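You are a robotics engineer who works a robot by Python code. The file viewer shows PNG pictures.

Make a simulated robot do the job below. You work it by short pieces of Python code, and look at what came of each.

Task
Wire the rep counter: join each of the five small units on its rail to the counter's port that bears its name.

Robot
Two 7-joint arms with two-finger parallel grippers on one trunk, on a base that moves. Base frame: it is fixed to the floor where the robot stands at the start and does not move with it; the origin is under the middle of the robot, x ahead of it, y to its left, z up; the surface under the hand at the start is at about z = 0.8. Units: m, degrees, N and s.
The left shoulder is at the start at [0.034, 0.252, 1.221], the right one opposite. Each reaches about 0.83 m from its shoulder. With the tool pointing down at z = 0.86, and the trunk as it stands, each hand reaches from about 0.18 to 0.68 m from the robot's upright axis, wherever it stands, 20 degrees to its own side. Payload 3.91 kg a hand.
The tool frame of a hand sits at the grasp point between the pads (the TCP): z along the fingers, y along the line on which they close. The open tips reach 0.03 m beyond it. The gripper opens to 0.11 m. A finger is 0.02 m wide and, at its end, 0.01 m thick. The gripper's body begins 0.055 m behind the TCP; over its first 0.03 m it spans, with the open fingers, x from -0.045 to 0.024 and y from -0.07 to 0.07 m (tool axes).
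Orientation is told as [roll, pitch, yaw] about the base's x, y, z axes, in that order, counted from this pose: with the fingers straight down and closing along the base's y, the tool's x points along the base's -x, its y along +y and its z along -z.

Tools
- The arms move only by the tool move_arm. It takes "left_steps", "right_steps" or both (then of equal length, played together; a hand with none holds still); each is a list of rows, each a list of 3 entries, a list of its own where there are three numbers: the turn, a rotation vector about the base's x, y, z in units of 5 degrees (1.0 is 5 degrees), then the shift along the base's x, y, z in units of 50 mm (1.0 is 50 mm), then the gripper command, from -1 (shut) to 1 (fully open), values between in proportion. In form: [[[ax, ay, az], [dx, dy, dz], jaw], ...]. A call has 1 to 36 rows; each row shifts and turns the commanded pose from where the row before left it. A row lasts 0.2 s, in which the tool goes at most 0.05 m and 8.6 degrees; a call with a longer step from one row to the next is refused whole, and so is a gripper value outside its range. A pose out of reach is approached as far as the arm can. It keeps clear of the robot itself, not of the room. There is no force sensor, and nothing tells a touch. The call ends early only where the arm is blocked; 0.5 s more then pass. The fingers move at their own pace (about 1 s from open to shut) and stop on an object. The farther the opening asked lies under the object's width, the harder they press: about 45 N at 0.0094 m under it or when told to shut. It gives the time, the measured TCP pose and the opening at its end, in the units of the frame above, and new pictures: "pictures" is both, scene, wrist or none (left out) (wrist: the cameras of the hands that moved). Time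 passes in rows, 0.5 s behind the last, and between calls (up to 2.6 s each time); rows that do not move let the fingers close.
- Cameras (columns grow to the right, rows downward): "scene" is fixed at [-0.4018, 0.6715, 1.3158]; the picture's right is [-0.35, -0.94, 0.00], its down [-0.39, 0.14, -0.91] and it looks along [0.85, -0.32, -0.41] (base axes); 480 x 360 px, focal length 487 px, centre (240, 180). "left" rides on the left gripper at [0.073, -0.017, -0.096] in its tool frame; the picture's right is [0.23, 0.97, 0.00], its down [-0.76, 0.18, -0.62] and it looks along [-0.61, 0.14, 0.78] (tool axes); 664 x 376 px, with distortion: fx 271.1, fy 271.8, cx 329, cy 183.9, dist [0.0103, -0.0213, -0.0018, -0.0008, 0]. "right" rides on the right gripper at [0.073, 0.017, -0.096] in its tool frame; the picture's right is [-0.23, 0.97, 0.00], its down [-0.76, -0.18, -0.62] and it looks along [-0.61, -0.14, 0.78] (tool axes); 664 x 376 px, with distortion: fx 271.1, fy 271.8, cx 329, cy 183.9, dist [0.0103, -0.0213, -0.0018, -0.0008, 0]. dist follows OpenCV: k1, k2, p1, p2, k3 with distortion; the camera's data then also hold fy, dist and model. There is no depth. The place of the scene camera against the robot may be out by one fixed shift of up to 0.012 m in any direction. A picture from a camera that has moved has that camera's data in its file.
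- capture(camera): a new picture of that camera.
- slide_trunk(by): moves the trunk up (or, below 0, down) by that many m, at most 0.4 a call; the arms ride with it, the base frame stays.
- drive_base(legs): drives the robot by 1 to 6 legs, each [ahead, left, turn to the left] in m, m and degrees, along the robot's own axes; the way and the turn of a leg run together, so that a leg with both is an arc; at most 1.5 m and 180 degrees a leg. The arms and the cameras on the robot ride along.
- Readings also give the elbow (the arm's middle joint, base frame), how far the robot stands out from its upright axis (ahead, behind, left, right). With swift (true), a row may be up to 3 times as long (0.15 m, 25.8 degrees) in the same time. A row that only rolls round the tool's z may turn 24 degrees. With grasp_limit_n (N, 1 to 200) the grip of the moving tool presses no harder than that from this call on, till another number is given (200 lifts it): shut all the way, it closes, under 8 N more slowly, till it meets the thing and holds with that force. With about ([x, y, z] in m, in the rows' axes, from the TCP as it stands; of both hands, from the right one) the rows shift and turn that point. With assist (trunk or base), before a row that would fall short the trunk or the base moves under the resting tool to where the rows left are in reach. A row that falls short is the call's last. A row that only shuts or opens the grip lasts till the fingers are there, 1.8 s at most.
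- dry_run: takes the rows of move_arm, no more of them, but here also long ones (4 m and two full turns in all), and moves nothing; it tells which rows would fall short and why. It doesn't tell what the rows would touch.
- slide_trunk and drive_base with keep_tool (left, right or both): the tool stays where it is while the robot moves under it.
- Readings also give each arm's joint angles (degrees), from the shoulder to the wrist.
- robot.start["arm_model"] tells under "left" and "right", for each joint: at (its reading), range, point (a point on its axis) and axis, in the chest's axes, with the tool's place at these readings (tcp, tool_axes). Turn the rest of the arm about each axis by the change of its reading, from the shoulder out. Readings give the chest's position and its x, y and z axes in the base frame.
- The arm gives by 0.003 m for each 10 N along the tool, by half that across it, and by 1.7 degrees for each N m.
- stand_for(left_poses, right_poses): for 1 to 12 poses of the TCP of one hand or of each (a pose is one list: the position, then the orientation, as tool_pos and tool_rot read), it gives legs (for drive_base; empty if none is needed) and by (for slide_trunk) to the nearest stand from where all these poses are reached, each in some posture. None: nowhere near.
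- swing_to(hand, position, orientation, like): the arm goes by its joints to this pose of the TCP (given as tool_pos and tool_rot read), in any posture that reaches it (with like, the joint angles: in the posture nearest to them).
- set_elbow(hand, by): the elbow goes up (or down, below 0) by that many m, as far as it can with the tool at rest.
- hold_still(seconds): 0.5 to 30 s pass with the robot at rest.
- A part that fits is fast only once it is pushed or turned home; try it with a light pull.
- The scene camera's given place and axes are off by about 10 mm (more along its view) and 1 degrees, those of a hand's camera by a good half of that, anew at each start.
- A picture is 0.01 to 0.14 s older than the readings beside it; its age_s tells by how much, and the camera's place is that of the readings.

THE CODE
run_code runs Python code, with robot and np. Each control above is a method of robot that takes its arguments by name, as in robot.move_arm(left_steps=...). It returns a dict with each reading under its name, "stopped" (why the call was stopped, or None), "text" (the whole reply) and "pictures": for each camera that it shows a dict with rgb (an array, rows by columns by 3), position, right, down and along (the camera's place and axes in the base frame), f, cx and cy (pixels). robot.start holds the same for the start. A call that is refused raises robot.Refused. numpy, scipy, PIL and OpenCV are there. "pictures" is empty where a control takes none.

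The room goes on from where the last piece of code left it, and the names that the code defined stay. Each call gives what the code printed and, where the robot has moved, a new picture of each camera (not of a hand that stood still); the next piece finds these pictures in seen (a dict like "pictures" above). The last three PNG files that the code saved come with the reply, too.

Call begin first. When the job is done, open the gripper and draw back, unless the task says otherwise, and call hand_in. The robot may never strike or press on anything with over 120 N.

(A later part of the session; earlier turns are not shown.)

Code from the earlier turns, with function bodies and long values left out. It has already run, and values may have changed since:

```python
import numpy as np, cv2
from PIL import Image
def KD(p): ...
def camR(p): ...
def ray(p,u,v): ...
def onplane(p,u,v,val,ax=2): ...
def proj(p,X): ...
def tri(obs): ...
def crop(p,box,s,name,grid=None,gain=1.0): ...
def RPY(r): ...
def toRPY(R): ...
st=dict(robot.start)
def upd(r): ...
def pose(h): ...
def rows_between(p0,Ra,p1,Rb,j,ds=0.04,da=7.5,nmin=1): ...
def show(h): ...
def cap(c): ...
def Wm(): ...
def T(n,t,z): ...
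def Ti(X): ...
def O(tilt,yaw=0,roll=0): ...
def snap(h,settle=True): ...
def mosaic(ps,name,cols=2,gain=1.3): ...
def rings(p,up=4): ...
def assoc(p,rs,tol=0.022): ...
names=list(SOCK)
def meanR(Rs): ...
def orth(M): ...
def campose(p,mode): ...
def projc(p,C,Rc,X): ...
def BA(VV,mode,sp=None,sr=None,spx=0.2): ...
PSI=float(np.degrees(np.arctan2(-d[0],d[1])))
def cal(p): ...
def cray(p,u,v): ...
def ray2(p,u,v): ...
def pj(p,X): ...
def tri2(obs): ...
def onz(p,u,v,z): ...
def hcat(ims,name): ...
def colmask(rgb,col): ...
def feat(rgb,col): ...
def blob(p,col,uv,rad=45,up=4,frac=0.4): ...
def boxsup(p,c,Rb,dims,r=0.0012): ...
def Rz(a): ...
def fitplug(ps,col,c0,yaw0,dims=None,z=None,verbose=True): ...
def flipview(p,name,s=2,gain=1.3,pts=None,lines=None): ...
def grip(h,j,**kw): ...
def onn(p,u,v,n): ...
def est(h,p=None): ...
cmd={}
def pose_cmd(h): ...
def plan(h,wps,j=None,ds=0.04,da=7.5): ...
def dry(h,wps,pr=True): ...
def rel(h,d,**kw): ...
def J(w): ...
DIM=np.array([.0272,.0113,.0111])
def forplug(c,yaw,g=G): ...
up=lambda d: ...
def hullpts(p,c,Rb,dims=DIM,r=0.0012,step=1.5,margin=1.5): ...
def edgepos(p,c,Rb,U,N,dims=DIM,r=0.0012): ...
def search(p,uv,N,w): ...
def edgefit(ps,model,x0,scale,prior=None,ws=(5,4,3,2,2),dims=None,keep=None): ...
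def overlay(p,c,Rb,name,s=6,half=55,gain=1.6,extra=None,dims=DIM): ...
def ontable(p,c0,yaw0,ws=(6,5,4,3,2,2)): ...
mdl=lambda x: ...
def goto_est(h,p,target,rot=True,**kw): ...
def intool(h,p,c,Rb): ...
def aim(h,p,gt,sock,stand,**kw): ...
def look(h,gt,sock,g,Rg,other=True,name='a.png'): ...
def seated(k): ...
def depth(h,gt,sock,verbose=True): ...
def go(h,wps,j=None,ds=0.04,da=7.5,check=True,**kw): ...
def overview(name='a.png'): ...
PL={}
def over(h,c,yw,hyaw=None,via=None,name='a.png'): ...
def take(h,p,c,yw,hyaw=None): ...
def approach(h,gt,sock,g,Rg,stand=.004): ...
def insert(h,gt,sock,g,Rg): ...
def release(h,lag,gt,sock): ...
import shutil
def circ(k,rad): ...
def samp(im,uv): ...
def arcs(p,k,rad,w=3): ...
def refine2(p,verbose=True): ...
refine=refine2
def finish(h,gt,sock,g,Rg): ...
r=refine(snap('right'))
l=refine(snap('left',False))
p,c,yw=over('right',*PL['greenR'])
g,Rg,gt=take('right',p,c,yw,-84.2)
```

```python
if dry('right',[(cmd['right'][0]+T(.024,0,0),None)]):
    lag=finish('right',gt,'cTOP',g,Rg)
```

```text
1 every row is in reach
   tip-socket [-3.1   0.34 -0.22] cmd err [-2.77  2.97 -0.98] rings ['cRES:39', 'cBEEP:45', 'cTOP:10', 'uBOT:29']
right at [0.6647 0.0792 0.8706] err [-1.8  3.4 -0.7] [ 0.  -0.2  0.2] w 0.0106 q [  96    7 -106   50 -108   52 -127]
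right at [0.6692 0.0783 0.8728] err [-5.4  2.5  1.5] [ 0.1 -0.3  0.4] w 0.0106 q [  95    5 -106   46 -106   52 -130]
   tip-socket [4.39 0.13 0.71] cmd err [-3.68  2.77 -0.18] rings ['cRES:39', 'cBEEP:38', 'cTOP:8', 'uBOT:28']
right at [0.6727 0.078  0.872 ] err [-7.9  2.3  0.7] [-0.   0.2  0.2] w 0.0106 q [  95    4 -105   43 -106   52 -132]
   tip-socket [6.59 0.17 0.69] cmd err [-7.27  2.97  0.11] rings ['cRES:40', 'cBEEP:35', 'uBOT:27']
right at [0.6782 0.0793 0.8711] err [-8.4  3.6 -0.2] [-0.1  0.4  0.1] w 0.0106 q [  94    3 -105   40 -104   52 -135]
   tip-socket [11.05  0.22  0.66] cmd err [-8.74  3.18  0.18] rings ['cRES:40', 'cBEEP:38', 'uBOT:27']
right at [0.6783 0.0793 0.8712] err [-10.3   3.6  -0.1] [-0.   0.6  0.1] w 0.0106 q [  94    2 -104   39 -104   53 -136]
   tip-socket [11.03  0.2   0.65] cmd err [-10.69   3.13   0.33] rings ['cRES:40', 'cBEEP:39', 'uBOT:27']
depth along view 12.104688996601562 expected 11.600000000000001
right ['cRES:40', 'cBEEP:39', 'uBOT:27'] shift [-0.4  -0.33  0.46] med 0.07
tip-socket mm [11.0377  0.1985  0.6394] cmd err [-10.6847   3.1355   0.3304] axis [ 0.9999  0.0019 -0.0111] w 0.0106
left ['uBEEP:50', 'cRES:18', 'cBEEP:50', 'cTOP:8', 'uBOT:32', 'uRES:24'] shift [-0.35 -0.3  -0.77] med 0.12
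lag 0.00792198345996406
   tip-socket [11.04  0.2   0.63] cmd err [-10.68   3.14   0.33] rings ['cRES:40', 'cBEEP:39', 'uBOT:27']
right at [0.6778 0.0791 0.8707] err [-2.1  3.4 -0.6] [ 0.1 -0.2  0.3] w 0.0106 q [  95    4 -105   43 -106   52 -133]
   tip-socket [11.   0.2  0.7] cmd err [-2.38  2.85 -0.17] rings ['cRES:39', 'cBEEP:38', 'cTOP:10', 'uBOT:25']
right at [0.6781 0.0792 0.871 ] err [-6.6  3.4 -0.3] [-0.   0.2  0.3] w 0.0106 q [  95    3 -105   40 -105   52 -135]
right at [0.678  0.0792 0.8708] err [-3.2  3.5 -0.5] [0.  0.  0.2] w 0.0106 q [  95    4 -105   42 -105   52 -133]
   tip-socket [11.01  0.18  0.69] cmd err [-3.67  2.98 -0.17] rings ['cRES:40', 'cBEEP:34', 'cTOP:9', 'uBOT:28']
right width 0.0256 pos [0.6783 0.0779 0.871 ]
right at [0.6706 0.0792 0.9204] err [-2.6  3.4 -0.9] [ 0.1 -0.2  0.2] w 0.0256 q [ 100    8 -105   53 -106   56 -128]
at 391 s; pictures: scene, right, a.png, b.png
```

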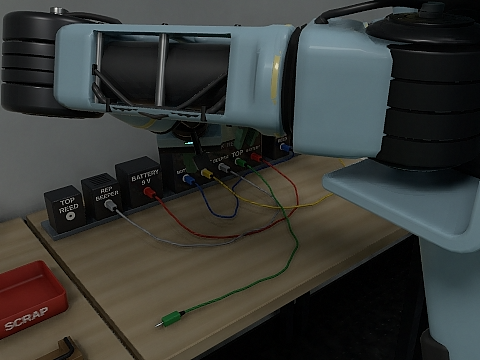

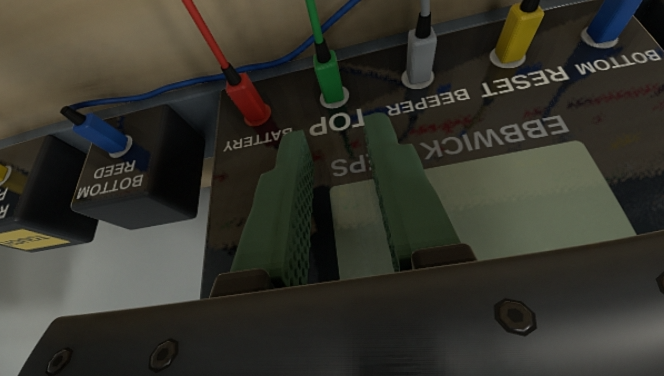

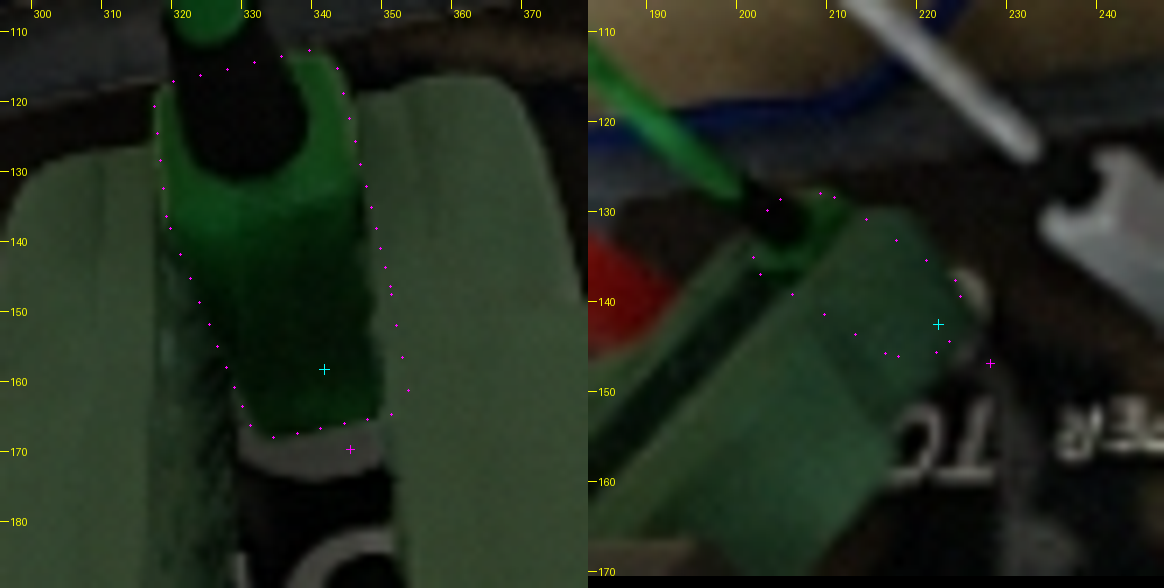

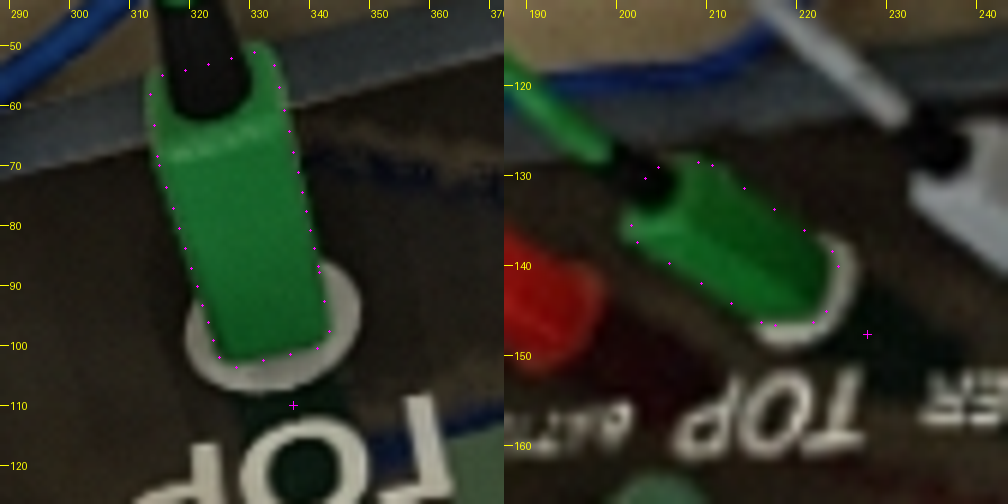

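```python
go('right',[(T(.56,.03,.98),O(25,0)),(T(.50,-.05,1.0),O(25,0))])
go('left',[(T(.50,.36,1.0),O(20,0)),(T(.38,.42,1.03),O(-5,0))],j=J(.08))
l=refine(snap('left'),False)
PL['greenL']=ontable(l,*PL['greenL'],ws=(5,4,3,2,2))
overlay(l,PL['greenL'][0],Rz(PSI+PL['greenL'][1]),'b.png',s=5,half=40)
p,c,yw=over('left',*PL['greenL'])
```

```text
right at [ 0.495  -0.0475  0.9982] err [-5.   2.5 -1.8] [ 0.  -0.2  0.3] w 0.0256 q [ 116   47 -110  115 -115   66 -107]
left at [0.3791 0.4187 1.0269] err [-0.9 -1.3 -3.1] [ 0.1  0.4 -0.2] w 0.0797 q [ 119   56 -107  123  -82   84 -114]
plug [0.3652 0.4811 0.8055] yaw 89.7 med res 0.2
left at [0.3646 0.4675 0.8717] err [-1.3 -1.8 -5.3] [-0.1  0.3  0.1] w 0.0348 q [ 103   47 -120  120 -114   88  -10]
plug [0.3638 0.4813 0.8055] yaw 89.5 med res 0.14
at 399 s; pictures: scene, right, left, b.png, a.png
```

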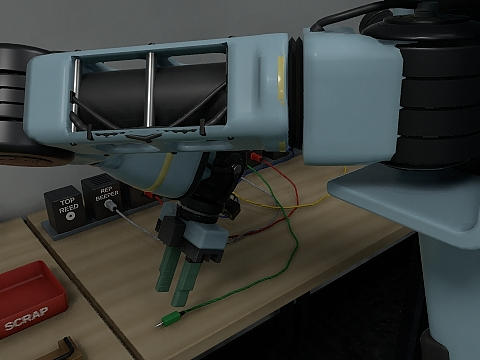

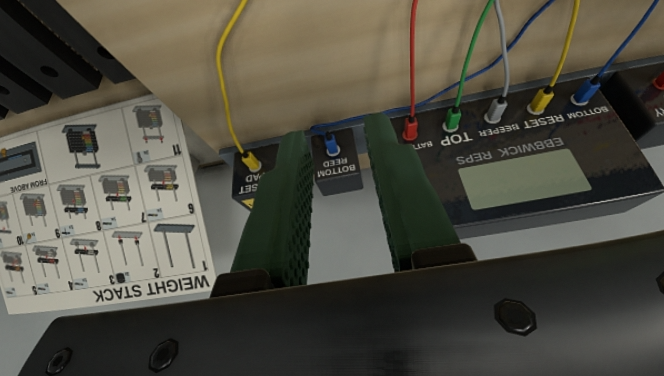

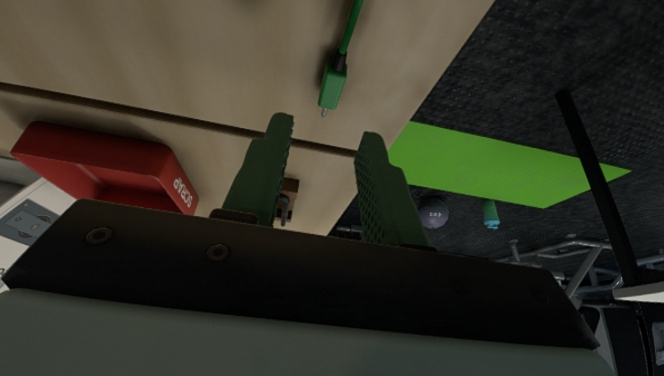

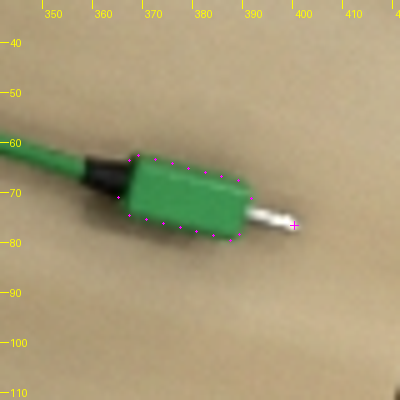

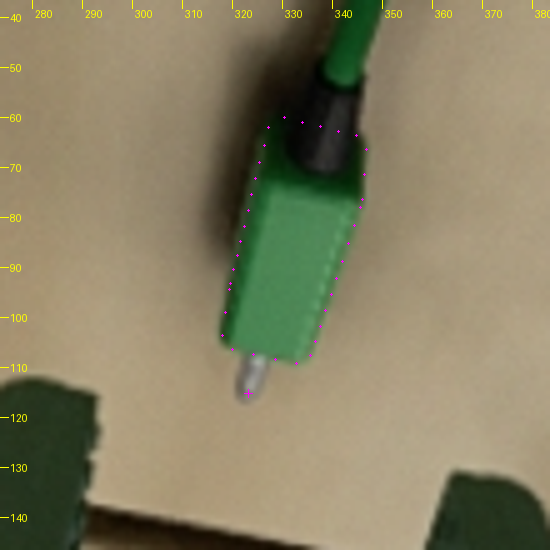

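```python
g,Rg,gt=take('left',p,c,yw,89.6)
shutil.copy('a.png','c.png')
go('left',[forplug(T(.43,.47,.90),70,g),forplug(T(.52,.48,.90),40,g),forplug(T(.60,.495,.88),10,g),forplug(T(.648,.5,.853),0,g)],ds=0.02,da=5)
go('right',[(T(.52,.15,1.0),O(25,20)),(T(.55,.28,.96),O(33,38))],j=-1)
b,a=approach('left',gt,'uTOP',g,Rg)
```

```text
left at [0.3667 0.4685 0.8438] err [ 1.5 -2.3 -4.7] [ 0.  -0.2 -0.3] w 0.0348 q [ 100   46 -121  117 -117   86   -9]
plug [0.3648 0.4821 0.8055] yaw 89.4 med res 0.22
left at [0.3648 0.4688 0.8316] err [ 0.3 -3.2 -4.6] [-0.2 -0.2 -0.3] w 0.0348 q [  98   45 -121  116 -119   85   -9]
plug [0.3641 0.4824 0.8055] yaw 89.7 med res 0.24
g [0.0005 0.0011 0.0292]
left width 0.0148 pos [0.3646 0.469  0.8317]
left width 0.0105 pos [0.3646 0.469  0.8316]
left at [0.3643 0.4703 0.8819] err [-0.2 -1.6 -4.3] [-0.2 -0.2 -0.4] w 0.0105 q [ 105   48 -120  122 -114   89  -10]
left at [0.6356 0.4969 0.8745] err [-0.4 -2.1 -5.2] [ 0.1 -0.  -0. ] w 0.0105 q [ 105   40 -120   74 -102   40 -134]
right at [0.5469 0.281  0.958 ] err [-3.1  1.  -2. ] [ 0.1 -0.  -0. ] w 0.0001 q [ 104    1 -106   77 -113   49 -132]
   tip-socket [-30.79  -2.4    3.03] cmd err [-0.28 -2.42 -5.58] rings ['uTOP:33', 'uBEEP:47']
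tip-socket mm [-30.7858  -2.4023   3.0333] move [25.5858  2.4023 -3.0333]
left at [0.6613 0.4997 0.8718] err [-0.4 -1.7 -4.8] [ 0.   0.1 -0.1] w 0.0105 q [ 102   36 -118   63  -96   40 -142]
   tip-socket [-4.82  0.44  0.74] cmd err [ 0.09 -1.97 -4.85] rings ['uTOP:18', 'uBEEP:50']
tip-socket mm [-4.8155  0.4433  0.738 ] move [ 1.6155 -0.4433 -0.738 ]
left at [0.6634 0.4986 0.8709] err [ 0.1 -2.4 -5. ] [ 0.   0.1 -0.1] w 0.0105 q [ 102   36 -117   62  -96   40 -143]
left ['uTOP:11', 'uBEEP:47'] shift [ 0.48 -0.56 -0.11] med 0.07
tip-socket mm [-2.7307 -0.1675  0.7991] cmd err [ 0.5454 -2.1489 -4.0763] axis [ 1.     -0.0008 -0.0011] w 0.0105
right ['uTOP:53', 'uBEEP:8', 'cBOT:34', 'cRES:41', 'cBEEP:47'] shift [ 0.18 -0.71  0.6 ] med 0.06
at 415 s; pictures: scene, right, left, c.png, a.png
```

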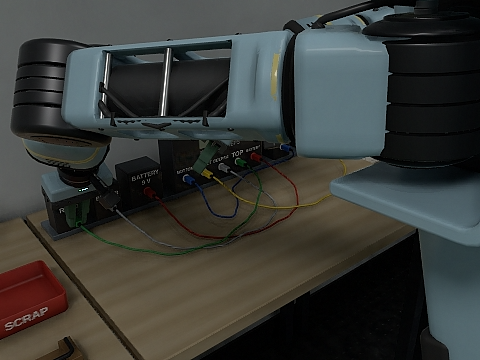

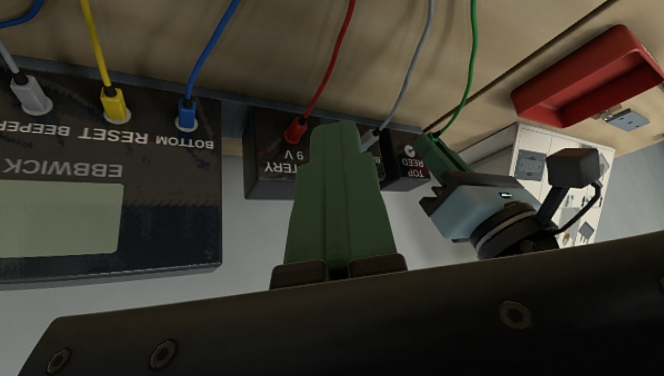

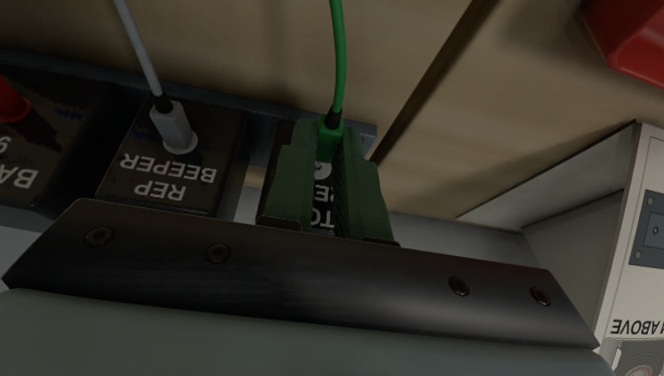

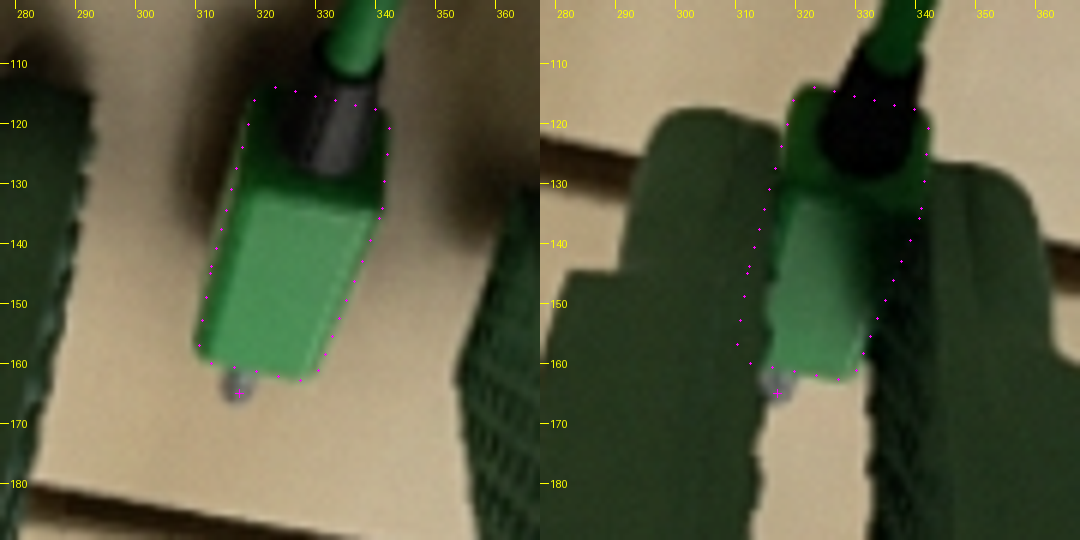

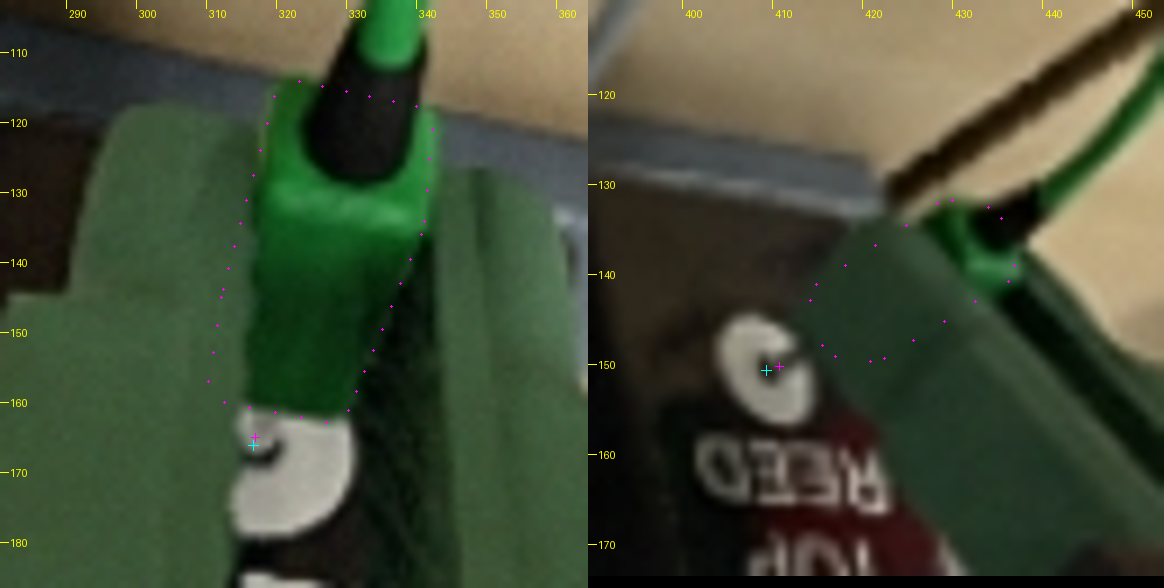

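```python
if dry('left',[(cmd['left'][0]+T(.024,0,0),None)]):
    lag=finish('left',gt,'uTOP',g,Rg)
```

```text
1 every row is in reach
   tip-socket [-2.8   0.01  0.82] cmd err [ 0.47 -1.97 -4.06] rings ['uTOP:14', 'uBEEP:47']
left at [0.6637 0.4992 0.8705] err [ 0.1 -1.8 -4.9] [ 0.   0.1 -0.1] w 0.0105 q [ 102   36 -117   62  -96   40 -143]
left at [0.6703 0.4989 0.8711] err [-1.  -2.  -4.3] [ 0.1  0.5 -0. ] w 0.0105 q [ 101   34 -116   59  -94   41 -146]
   tip-socket [ 3.38  0.1  -0.13] cmd err [-1.29 -1.83 -4.28] rings ['uTOP:8', 'uBEEP:44']
left at [0.6742 0.4993 0.871 ] err [-3.2 -1.6 -4.4] [-0.   0.6  0. ] w 0.0105 q [ 100   34 -116   57  -93   41 -147]
   tip-socket [ 7.74  0.04 -0.28] cmd err [-2.88 -2.   -4.37] rings ['uTOP:9', 'uBEEP:50']
left at [0.6792 0.4992 0.8713] err [-3.5 -1.7 -4.1] [ 0.   0.7 -0.1] w 0.0105 q [ 100   32 -115   55  -91   42 -149]
   tip-socket [12.5   0.16 -0.17] cmd err [-3.43 -1.82 -4.2 ] rings ['uBEEP:49']
left at [0.6797 0.4992 0.8713] err [-5.  -1.7 -4.1] [ 0.   0.7 -0.1] w 0.0105 q [ 100   32 -115   54  -91   42 -150]
   tip-socket [12.95  0.09 -0.2 ] cmd err [-4.88 -1.96 -4.1 ] rings ['uTOP:8', 'uBEEP:49']
left at [0.6797 0.4992 0.8714] err [-7.  -1.7 -4. ] [0.2 0.9 0. ] w 0.0105 q [  99   32 -115   54  -91   42 -150]
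   tip-socket [12.79  0.16 -0.13] cmd err [-7.01 -1.92 -3.96] rings ['uTOP:8', 'uBEEP:50']
depth along view 12.577733131018972 expected 11.600000000000001
left ['uTOP:8', 'uBEEP:47'] shift [-0.   -0.61 -0.08] med 0.05
tip-socket mm [12.7848  0.1718 -0.1285] cmd err [-7.0089 -1.9146 -3.962 ] axis [ 0.9999  0.0006 -0.0156] w 0.0105
right ['uBEEP:12', 'cBOT:34', 'cRES:41', 'cBEEP:47'] shift [ 0.31 -0.8   0.22] med 0.07
lag 0.007477867890395205
   tip-socket [12.83  0.16 -0.11] cmd err [-6.97 -1.93 -3.94] rings ['uBEEP:46']
left at [0.6793 0.4993 0.8709] err [ 0.9 -1.7 -4.5] [ 0.1  0.1 -0. ] w 0.0105 q [ 100   33 -115   56  -93   41 -148]
   tip-socket [12.88  0.14 -0.08] cmd err [ 0.9  -1.89 -4.56] rings ['uTOP:9', 'uBEEP:49']
left at [0.6796 0.4993 0.8711] err [-3.7 -1.7 -4.3] [ 0.1  0.5 -0.1] w 0.0105 q [ 100   33 -115   55  -92   42 -149]
left at [0.6795 0.4992 0.871 ] err [-0.3 -1.8 -4.4] [ 0.1  0.1 -0.1] w 0.0105 q [ 100   33 -115   56  -92   41 -148]
   tip-socket [13.26  0.01 -0.38] cmd err [ 0.11 -1.98 -4.68] rings ['uBEEP:49']
left width 0.0257 pos [0.6799 0.4996 0.8714]
left at [0.6715 0.5004 0.9208] err [-0.3 -0.5 -4.6] [ 0.1  0.1 -0.1] w 0.0257 q [ 108   37 -118   65  -93   45 -144]
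at 431 s; pictures: scene, left, a.png, b.png
```

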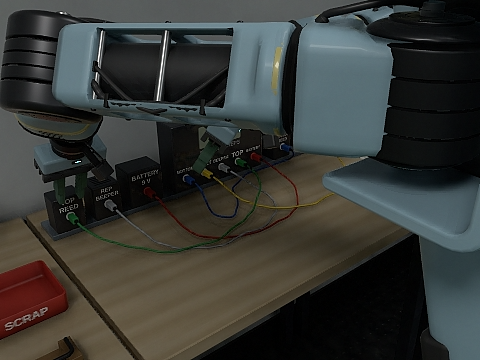

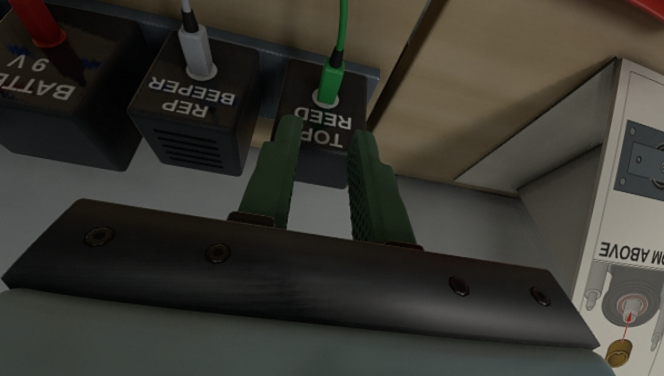

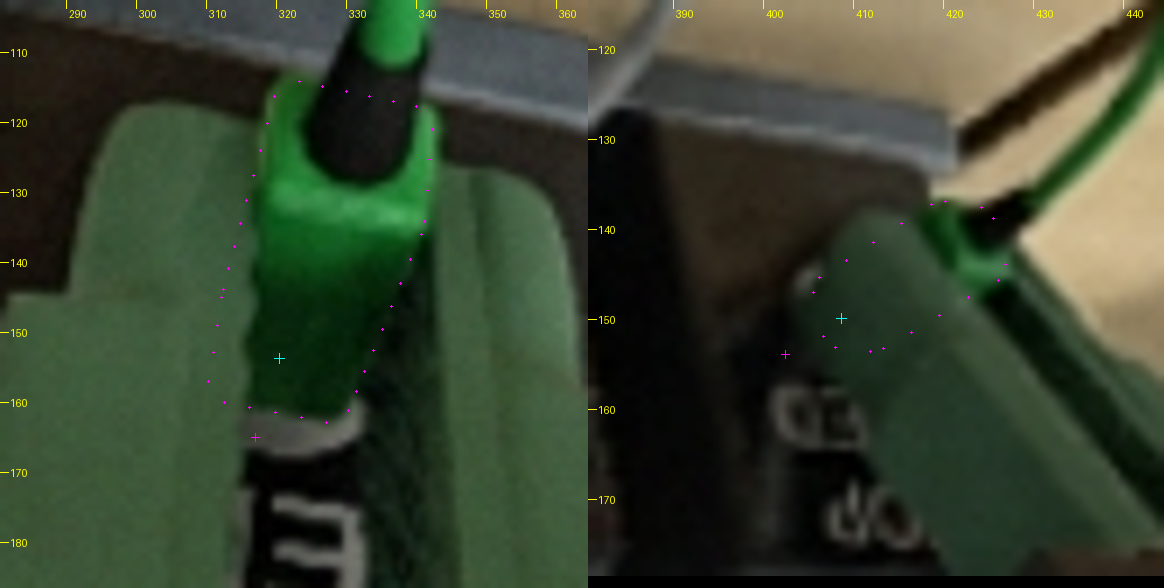

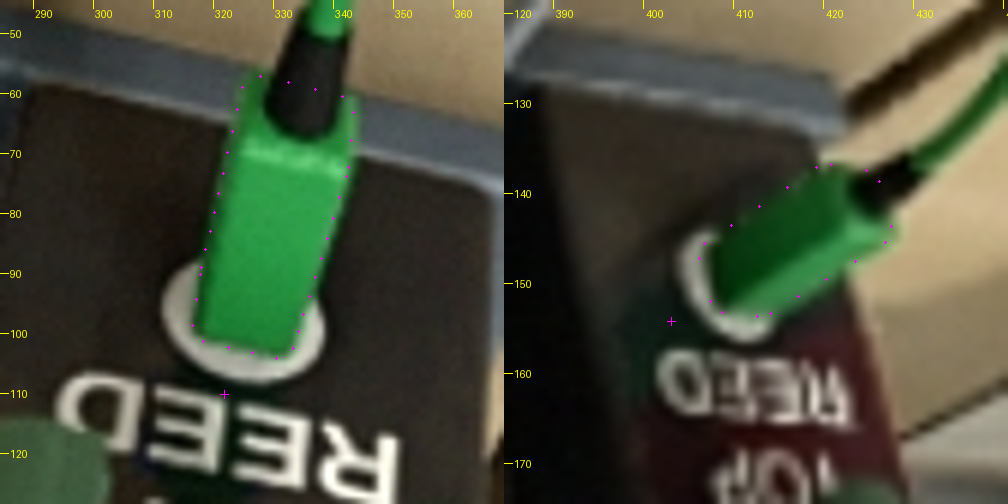

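```python
FV=[]
go('left',[(T(.60,.50,.94),O(25,0))],j=1)
go('right',[(T(.53,.10,1.0),O(25,10)),(T(.55,-.10,.98),O(25,0))],j=1)
for t_,yw_ in ((.46,0),(.37,0),(.28,-10),(.20,0)):
    go('left',[(T(.625,t_,.935),O(22,yw_))]); FV.append(refine(snap('left'),False))
go('left',[(T(.55,.30,1.0),O(25,0)),(T(.45,.45,1.05),O(15,0))])
for t_,yw_ in ((.14,0),(.05,0),(-.03,-25),(-.13,10)):
    go('right',[(T(.625,t_,.935),O(22,yw_))]); FV.append(refine(snap('right'),False))
for k in names:
    c0=seated(k); ps=[]
    for v in FV:
        u_,v_=pj(v,c0)[0]
        lo,hi=(235,415) if v['h']=='left' else (240,445)
        if (c0-v['C'])@v['Rc'][:,2]>0.05 and 30<u_<634 and 25<v_<200 and (lo<u_<hi or v_<80): ps.append(v)
    x,e=edgefit(ps,lambda x:(c0+T(x[0],0,0),Rz(PSI),DIM),[0.],[.001],ws=(3,2,1.5))
    print(k,len(ps),'views; axial offset from flush mm',(x*1000).round(2),'res',round(e,2))
mosaic([v['rgb'][::-1,::-1] for v in FV],'a.png',gain=1.5)
```

```text
left at [0.5994 0.4982 0.9342] err [-0.6 -1.8 -5.8] [-0.1 -0.   0.1] w 0.11 q [ 114   48 -121   89 -106   47 -128]
right at [ 0.5478 -0.0975  0.9805] err [-2.2  2.5  0.5] [0.3 0.1 0.1] w 0.1098 q [ 113   48 -110  102 -111   59 -120]
left at [0.6237 0.4589 0.9304] err [-1.3 -1.1 -4.6] [ 0.   0.2 -0.3] w 0.11 q [ 111   39 -119   80  -99   50 -131]
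left at [0.6245 0.3661 0.9308] err [-0.5 -3.9 -4.2] [ 0.   0.1 -0.4] w 0.11 q [ 111   29 -119   79 -101   52 -121]
left at [0.6235 0.2788 0.9323] err [-1.5 -1.2 -2.7] [0.4 0.1 0.2] w 0.11 q [ 109   19 -116   74  -99   53 -126]
left at [0.6238 0.1987 0.9312] err [-1.2 -1.3 -3.8] [ 0.   0.4 -0.1] w 0.11 q [ 108    5 -116   63  -98   58 -114]
left at [0.4487 0.4467 1.0472] err [-1.3 -3.3 -2.8] [ 0.4 -0.  -0.1] w 0.11 q [ 133   58 -122  122  -96   69 -115]
right at [0.6215 0.1416 0.9342] err [-3.5  1.6 -0.8] [-0.  -0.   0.2] w 0.1098 q [ 101    5 -105   60 -106   62 -119]
right at [0.6199 0.051  0.9359] err [-5.1  1.   0.9] [ 0.  -0.2  0.3] w 0.1098 q [ 103   18 -107   71 -106   59 -121]
right at [ 0.6204 -0.0281  0.9352] err [-4.6  1.9  0.2] [ 0.3 -0.2 -0.1] w 0.1098 q [ 104   24 -108   72 -108   66 -100]
right at [ 0.6225 -0.1279  0.935 ] err [-2.5  2.1  0. ] [ 0.1 -0.3  0.4] w 0.1098 q [ 102   40 -106   74  -98   52 -153]
uTOP 1 views; axial offset from flush mm [-0.79] res 0.34
uBEEP 3 views; axial offset from flush mm [-1.33] res 0.57
uBATT 3 views; axial offset from flush mm [-0.03] res 0.4
cBOT 3 views; axial offset from flush mm [-0.46] res 0.33
cRES 4 views; axial offset from flush mm [2.47] res 0.57
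cBEEP 1 views; axial offset from flush mm [5.21] res 0.59
cTOP 2 views; axial offset from flush mm [-0.58] res 0.36
cBATT 3 views; axial offset from flush mm [-0.2] res 0.42
uBOT 2 views; axial offset from flush mm [-0.52] res 0.36
uRES 2 views; axial offset from flush mm [-0.74] res 0.34
at 451 s; pictures: scene, right, left, a.png
```

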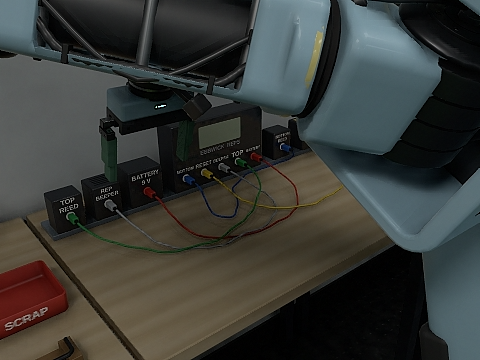

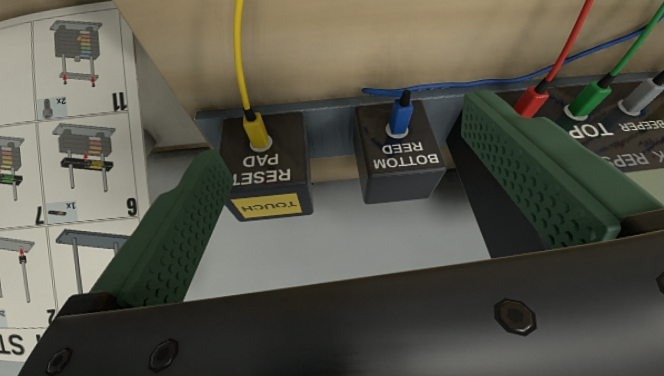

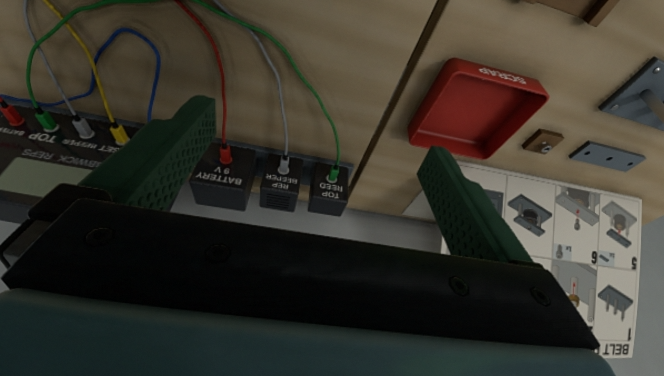

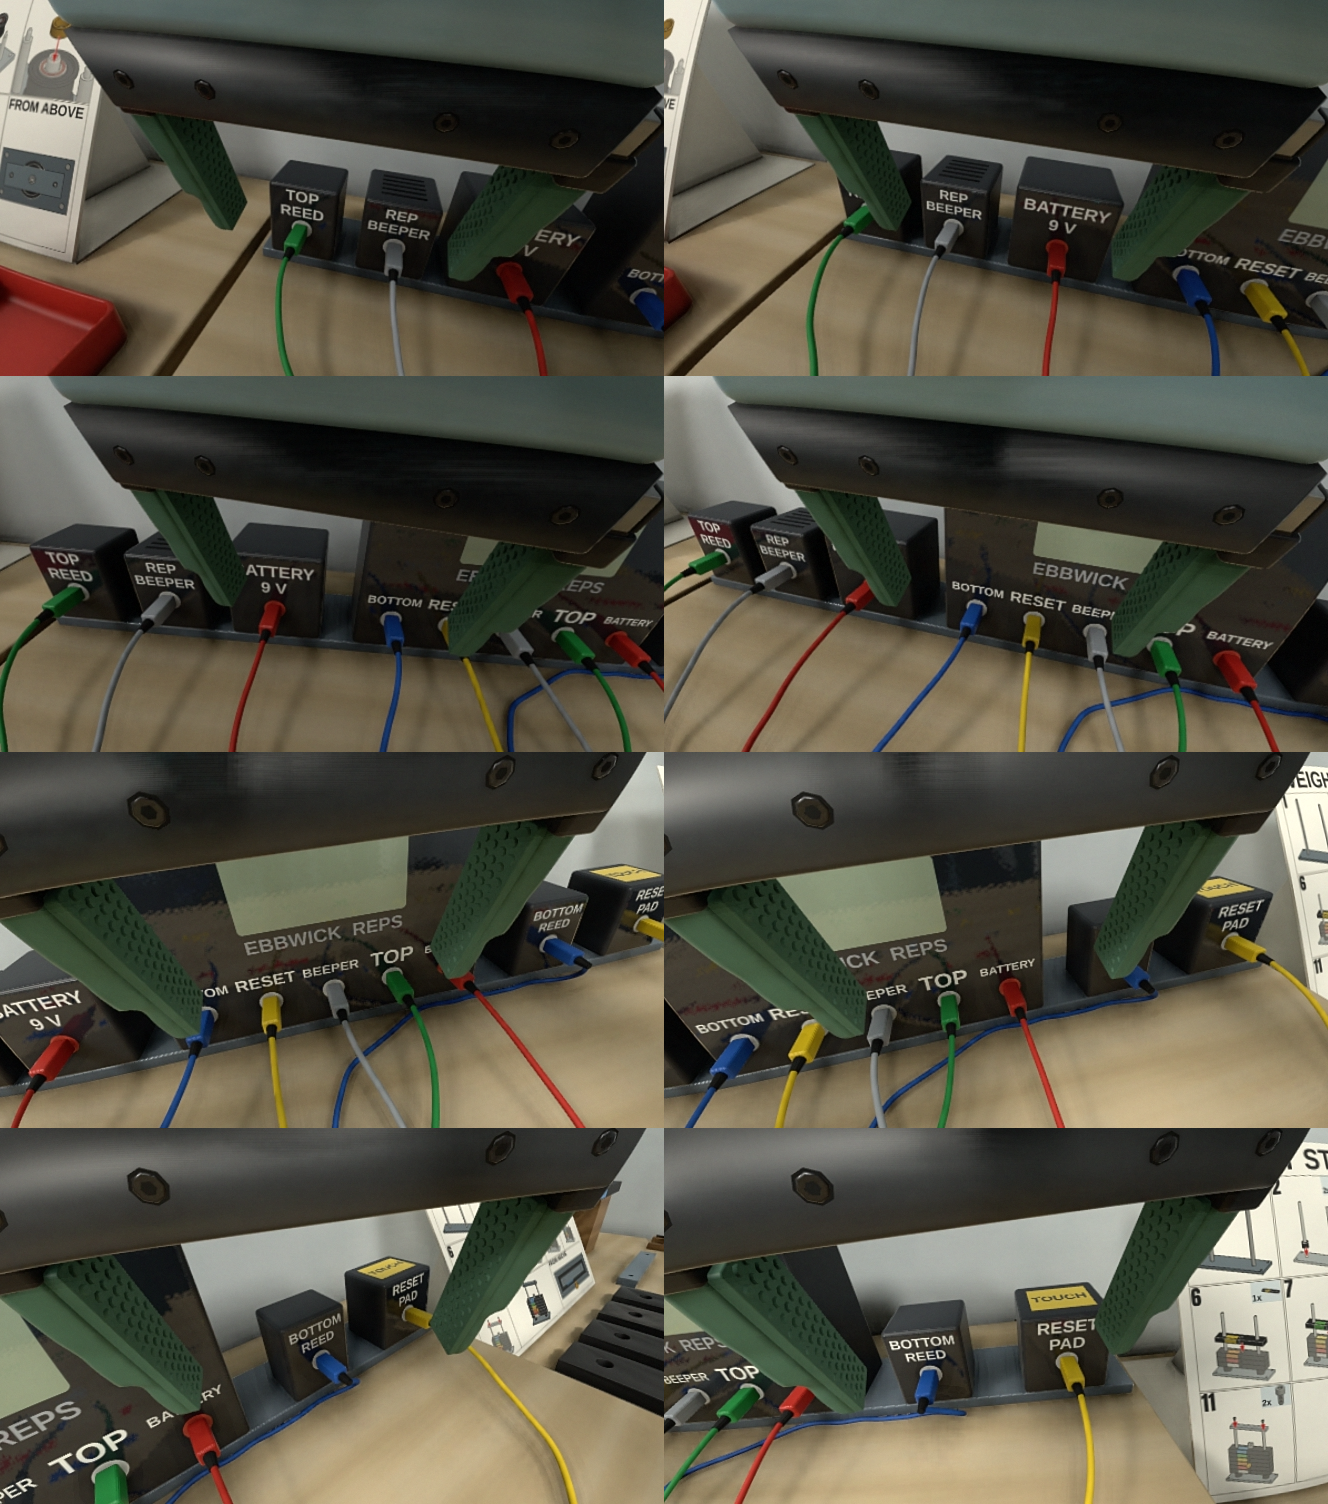

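```python
hcat([overlay(FV[4],seated('cRES'),Rz(PSI),None,s=6,half=36),overlay(FV[4],seated('cBEEP'),Rz(PSI),None,s=6,half=36),overlay(FV[1],seated('uBEEP'),Rz(PSI),None,s=6,half=36,gain=2)],'a.png')
A=hcat([crop(FV[7],(345,65,455,145),6,None,None,1.9).rotate(180),crop(FV[6],(285,85,395,165),6,None,None,1.9).rotate(180)],None)
B=hcat([crop(FV[4],(55,125,165,205),6,None,None,1.9).rotate(180),crop(FV[5],(150,100,260,180),6,None,None,1.9).rotate(180)],None)
I=Image.new('RGB',(A.width,A.height*2));I.paste(A,(0,0));I.paste(B,(0,A.height));I.save('b.png')
```

```text
at 451 s; pictures: a.png, b.png
```

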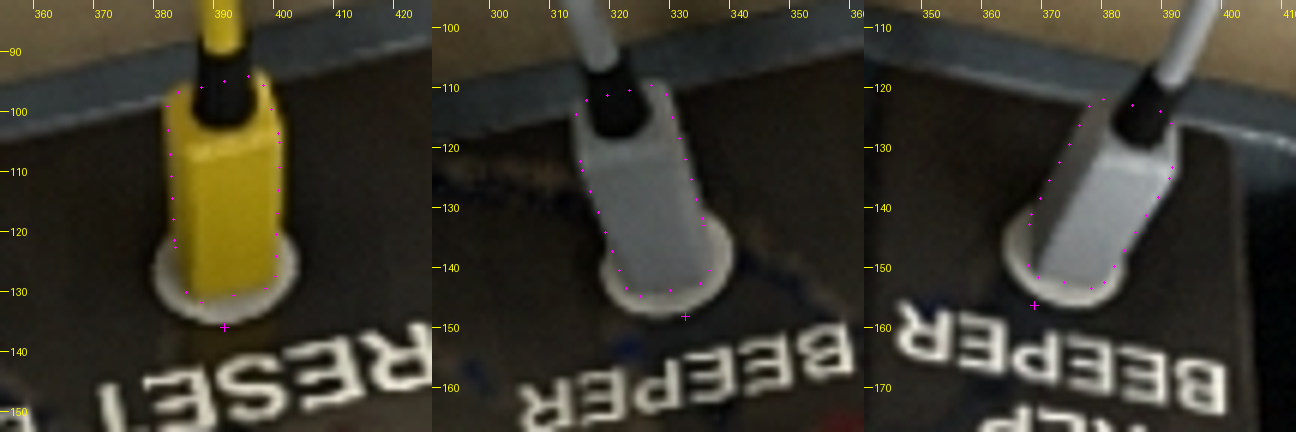

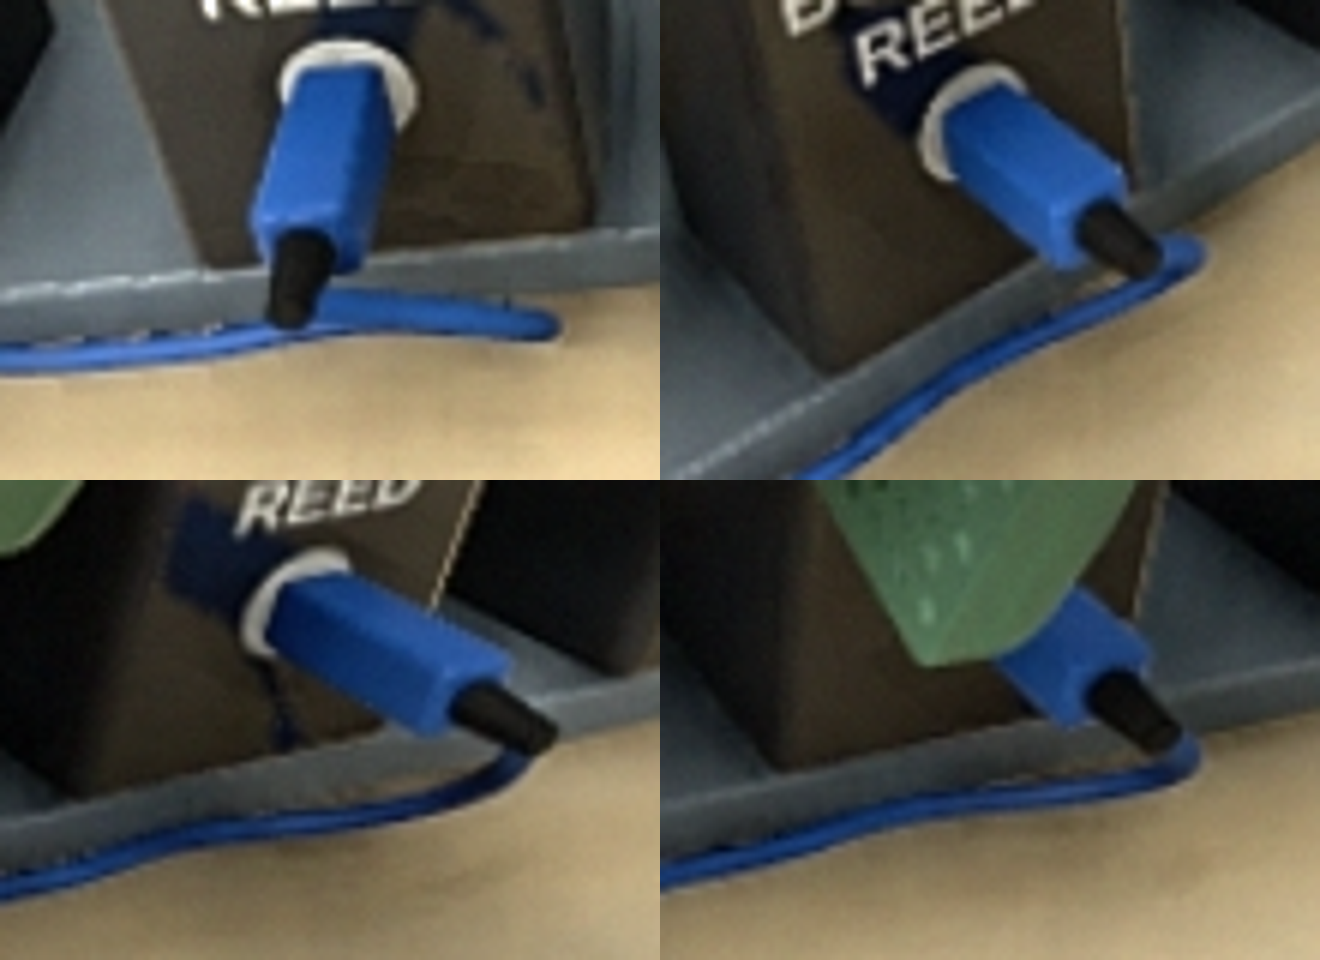

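```python
go('right',[(T(.55,-.10,1.02),O(20,0)),(T(.42,-.03,1.12),O(5,0))],j=1)
go('left',[(T(.42,.36,1.12),O(5,0))],j=1)
upd(robot.hold_still(seconds=3))
l=refine(snap('left'),False); r=refine(snap('right',False),False); s_=cap('scene')
Image.fromarray(np.clip(s_['rgb']*1.3,0,255).astype(np.uint8)).resize((1440,1080),Image.LANCZOS).save('a.png')
print(st['left_width'],st['right_width'])
```

```text
right at [ 0.4153 -0.0287  1.1199] err [-4.7  1.3 -0.1] [ 0.2 -0.2  0.2] w 0.1098 q [ 126   46 -100  116  -80   86 -113]
left at [0.4184 0.3559 1.1158] err [-1.6 -4.1 -4.2] [ 0.2  0.6 -0. ] w 0.11 q [ 134   43 -113  117  -76   78 -110]
0.11 0.1098
at 458 s; pictures: scene, right, left, a.png
```

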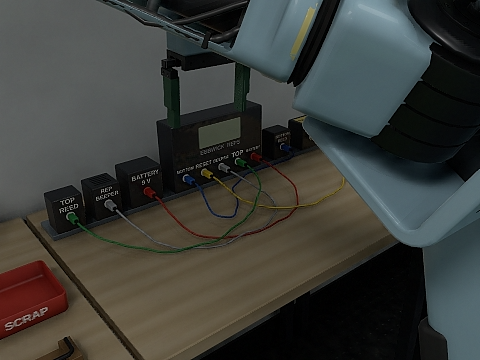

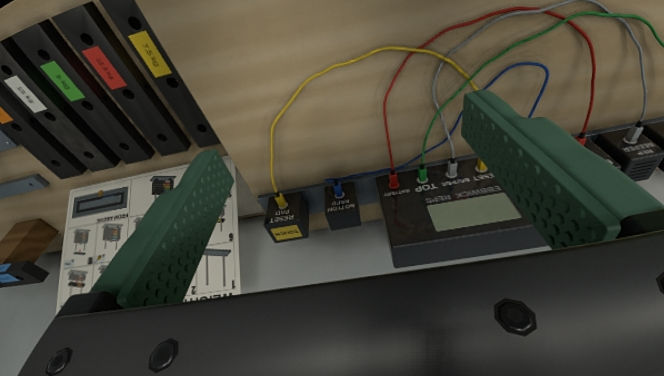

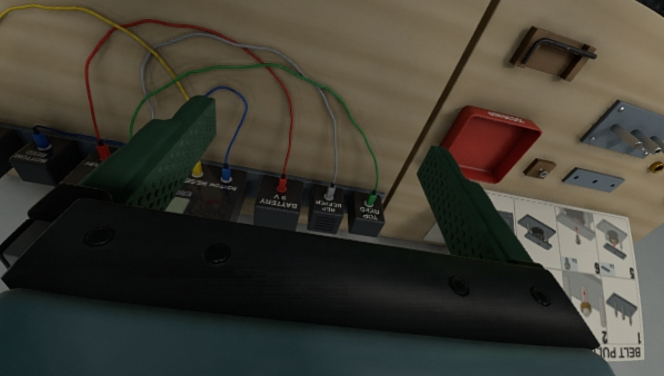

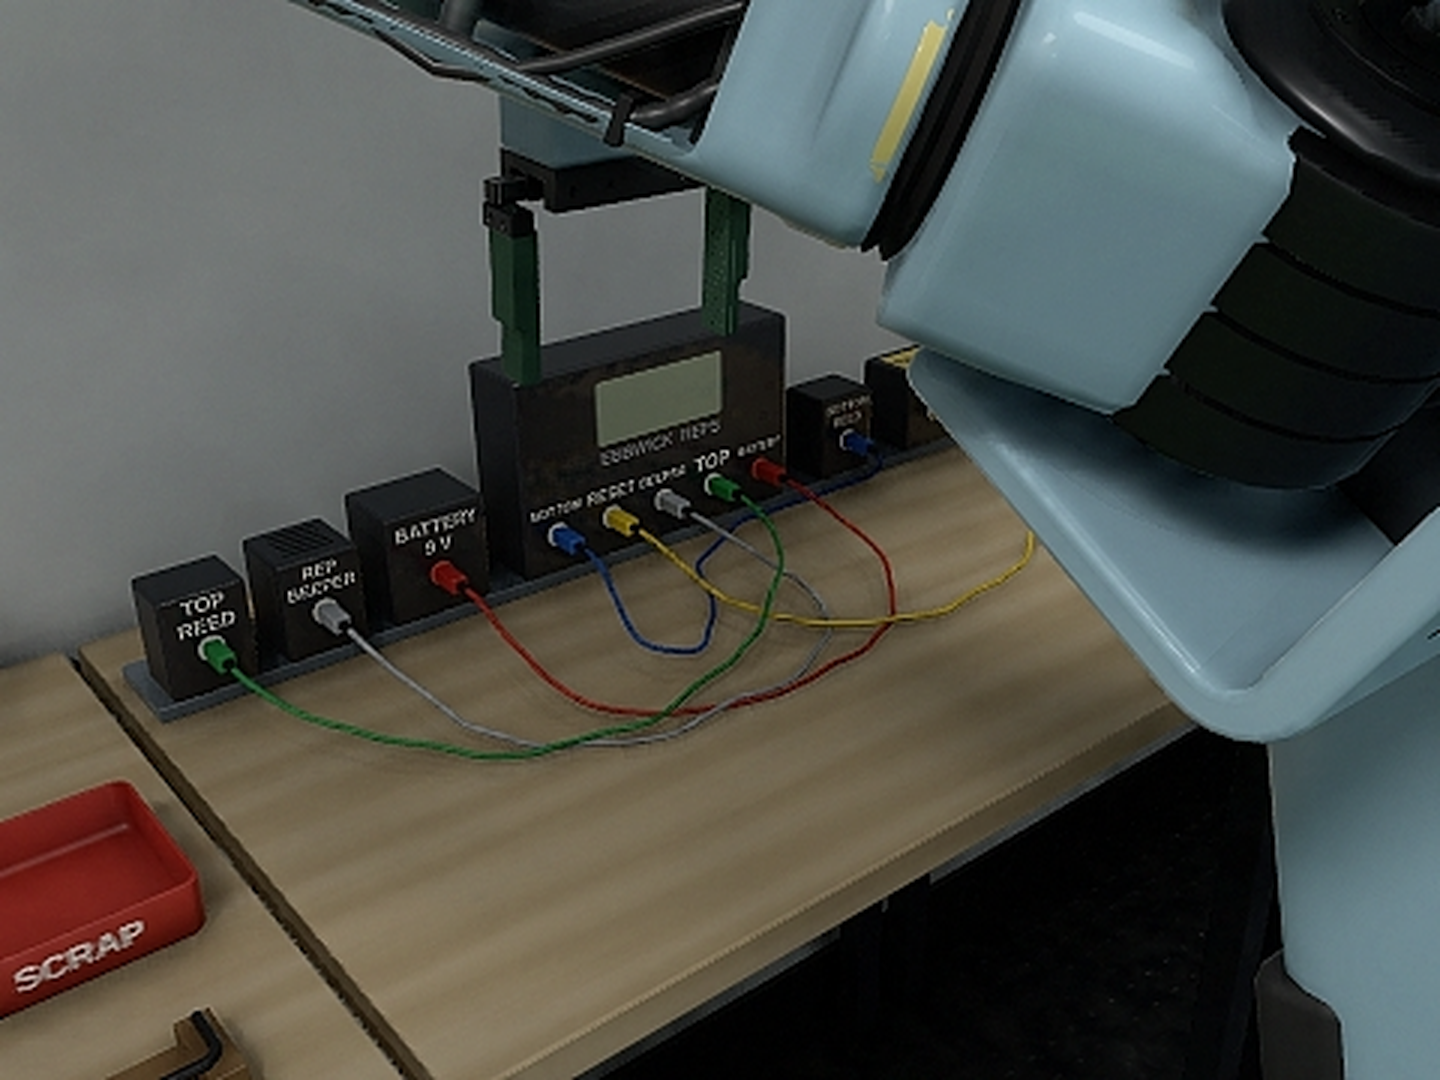

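Request:
hand_in()

```text
Handed in.
```

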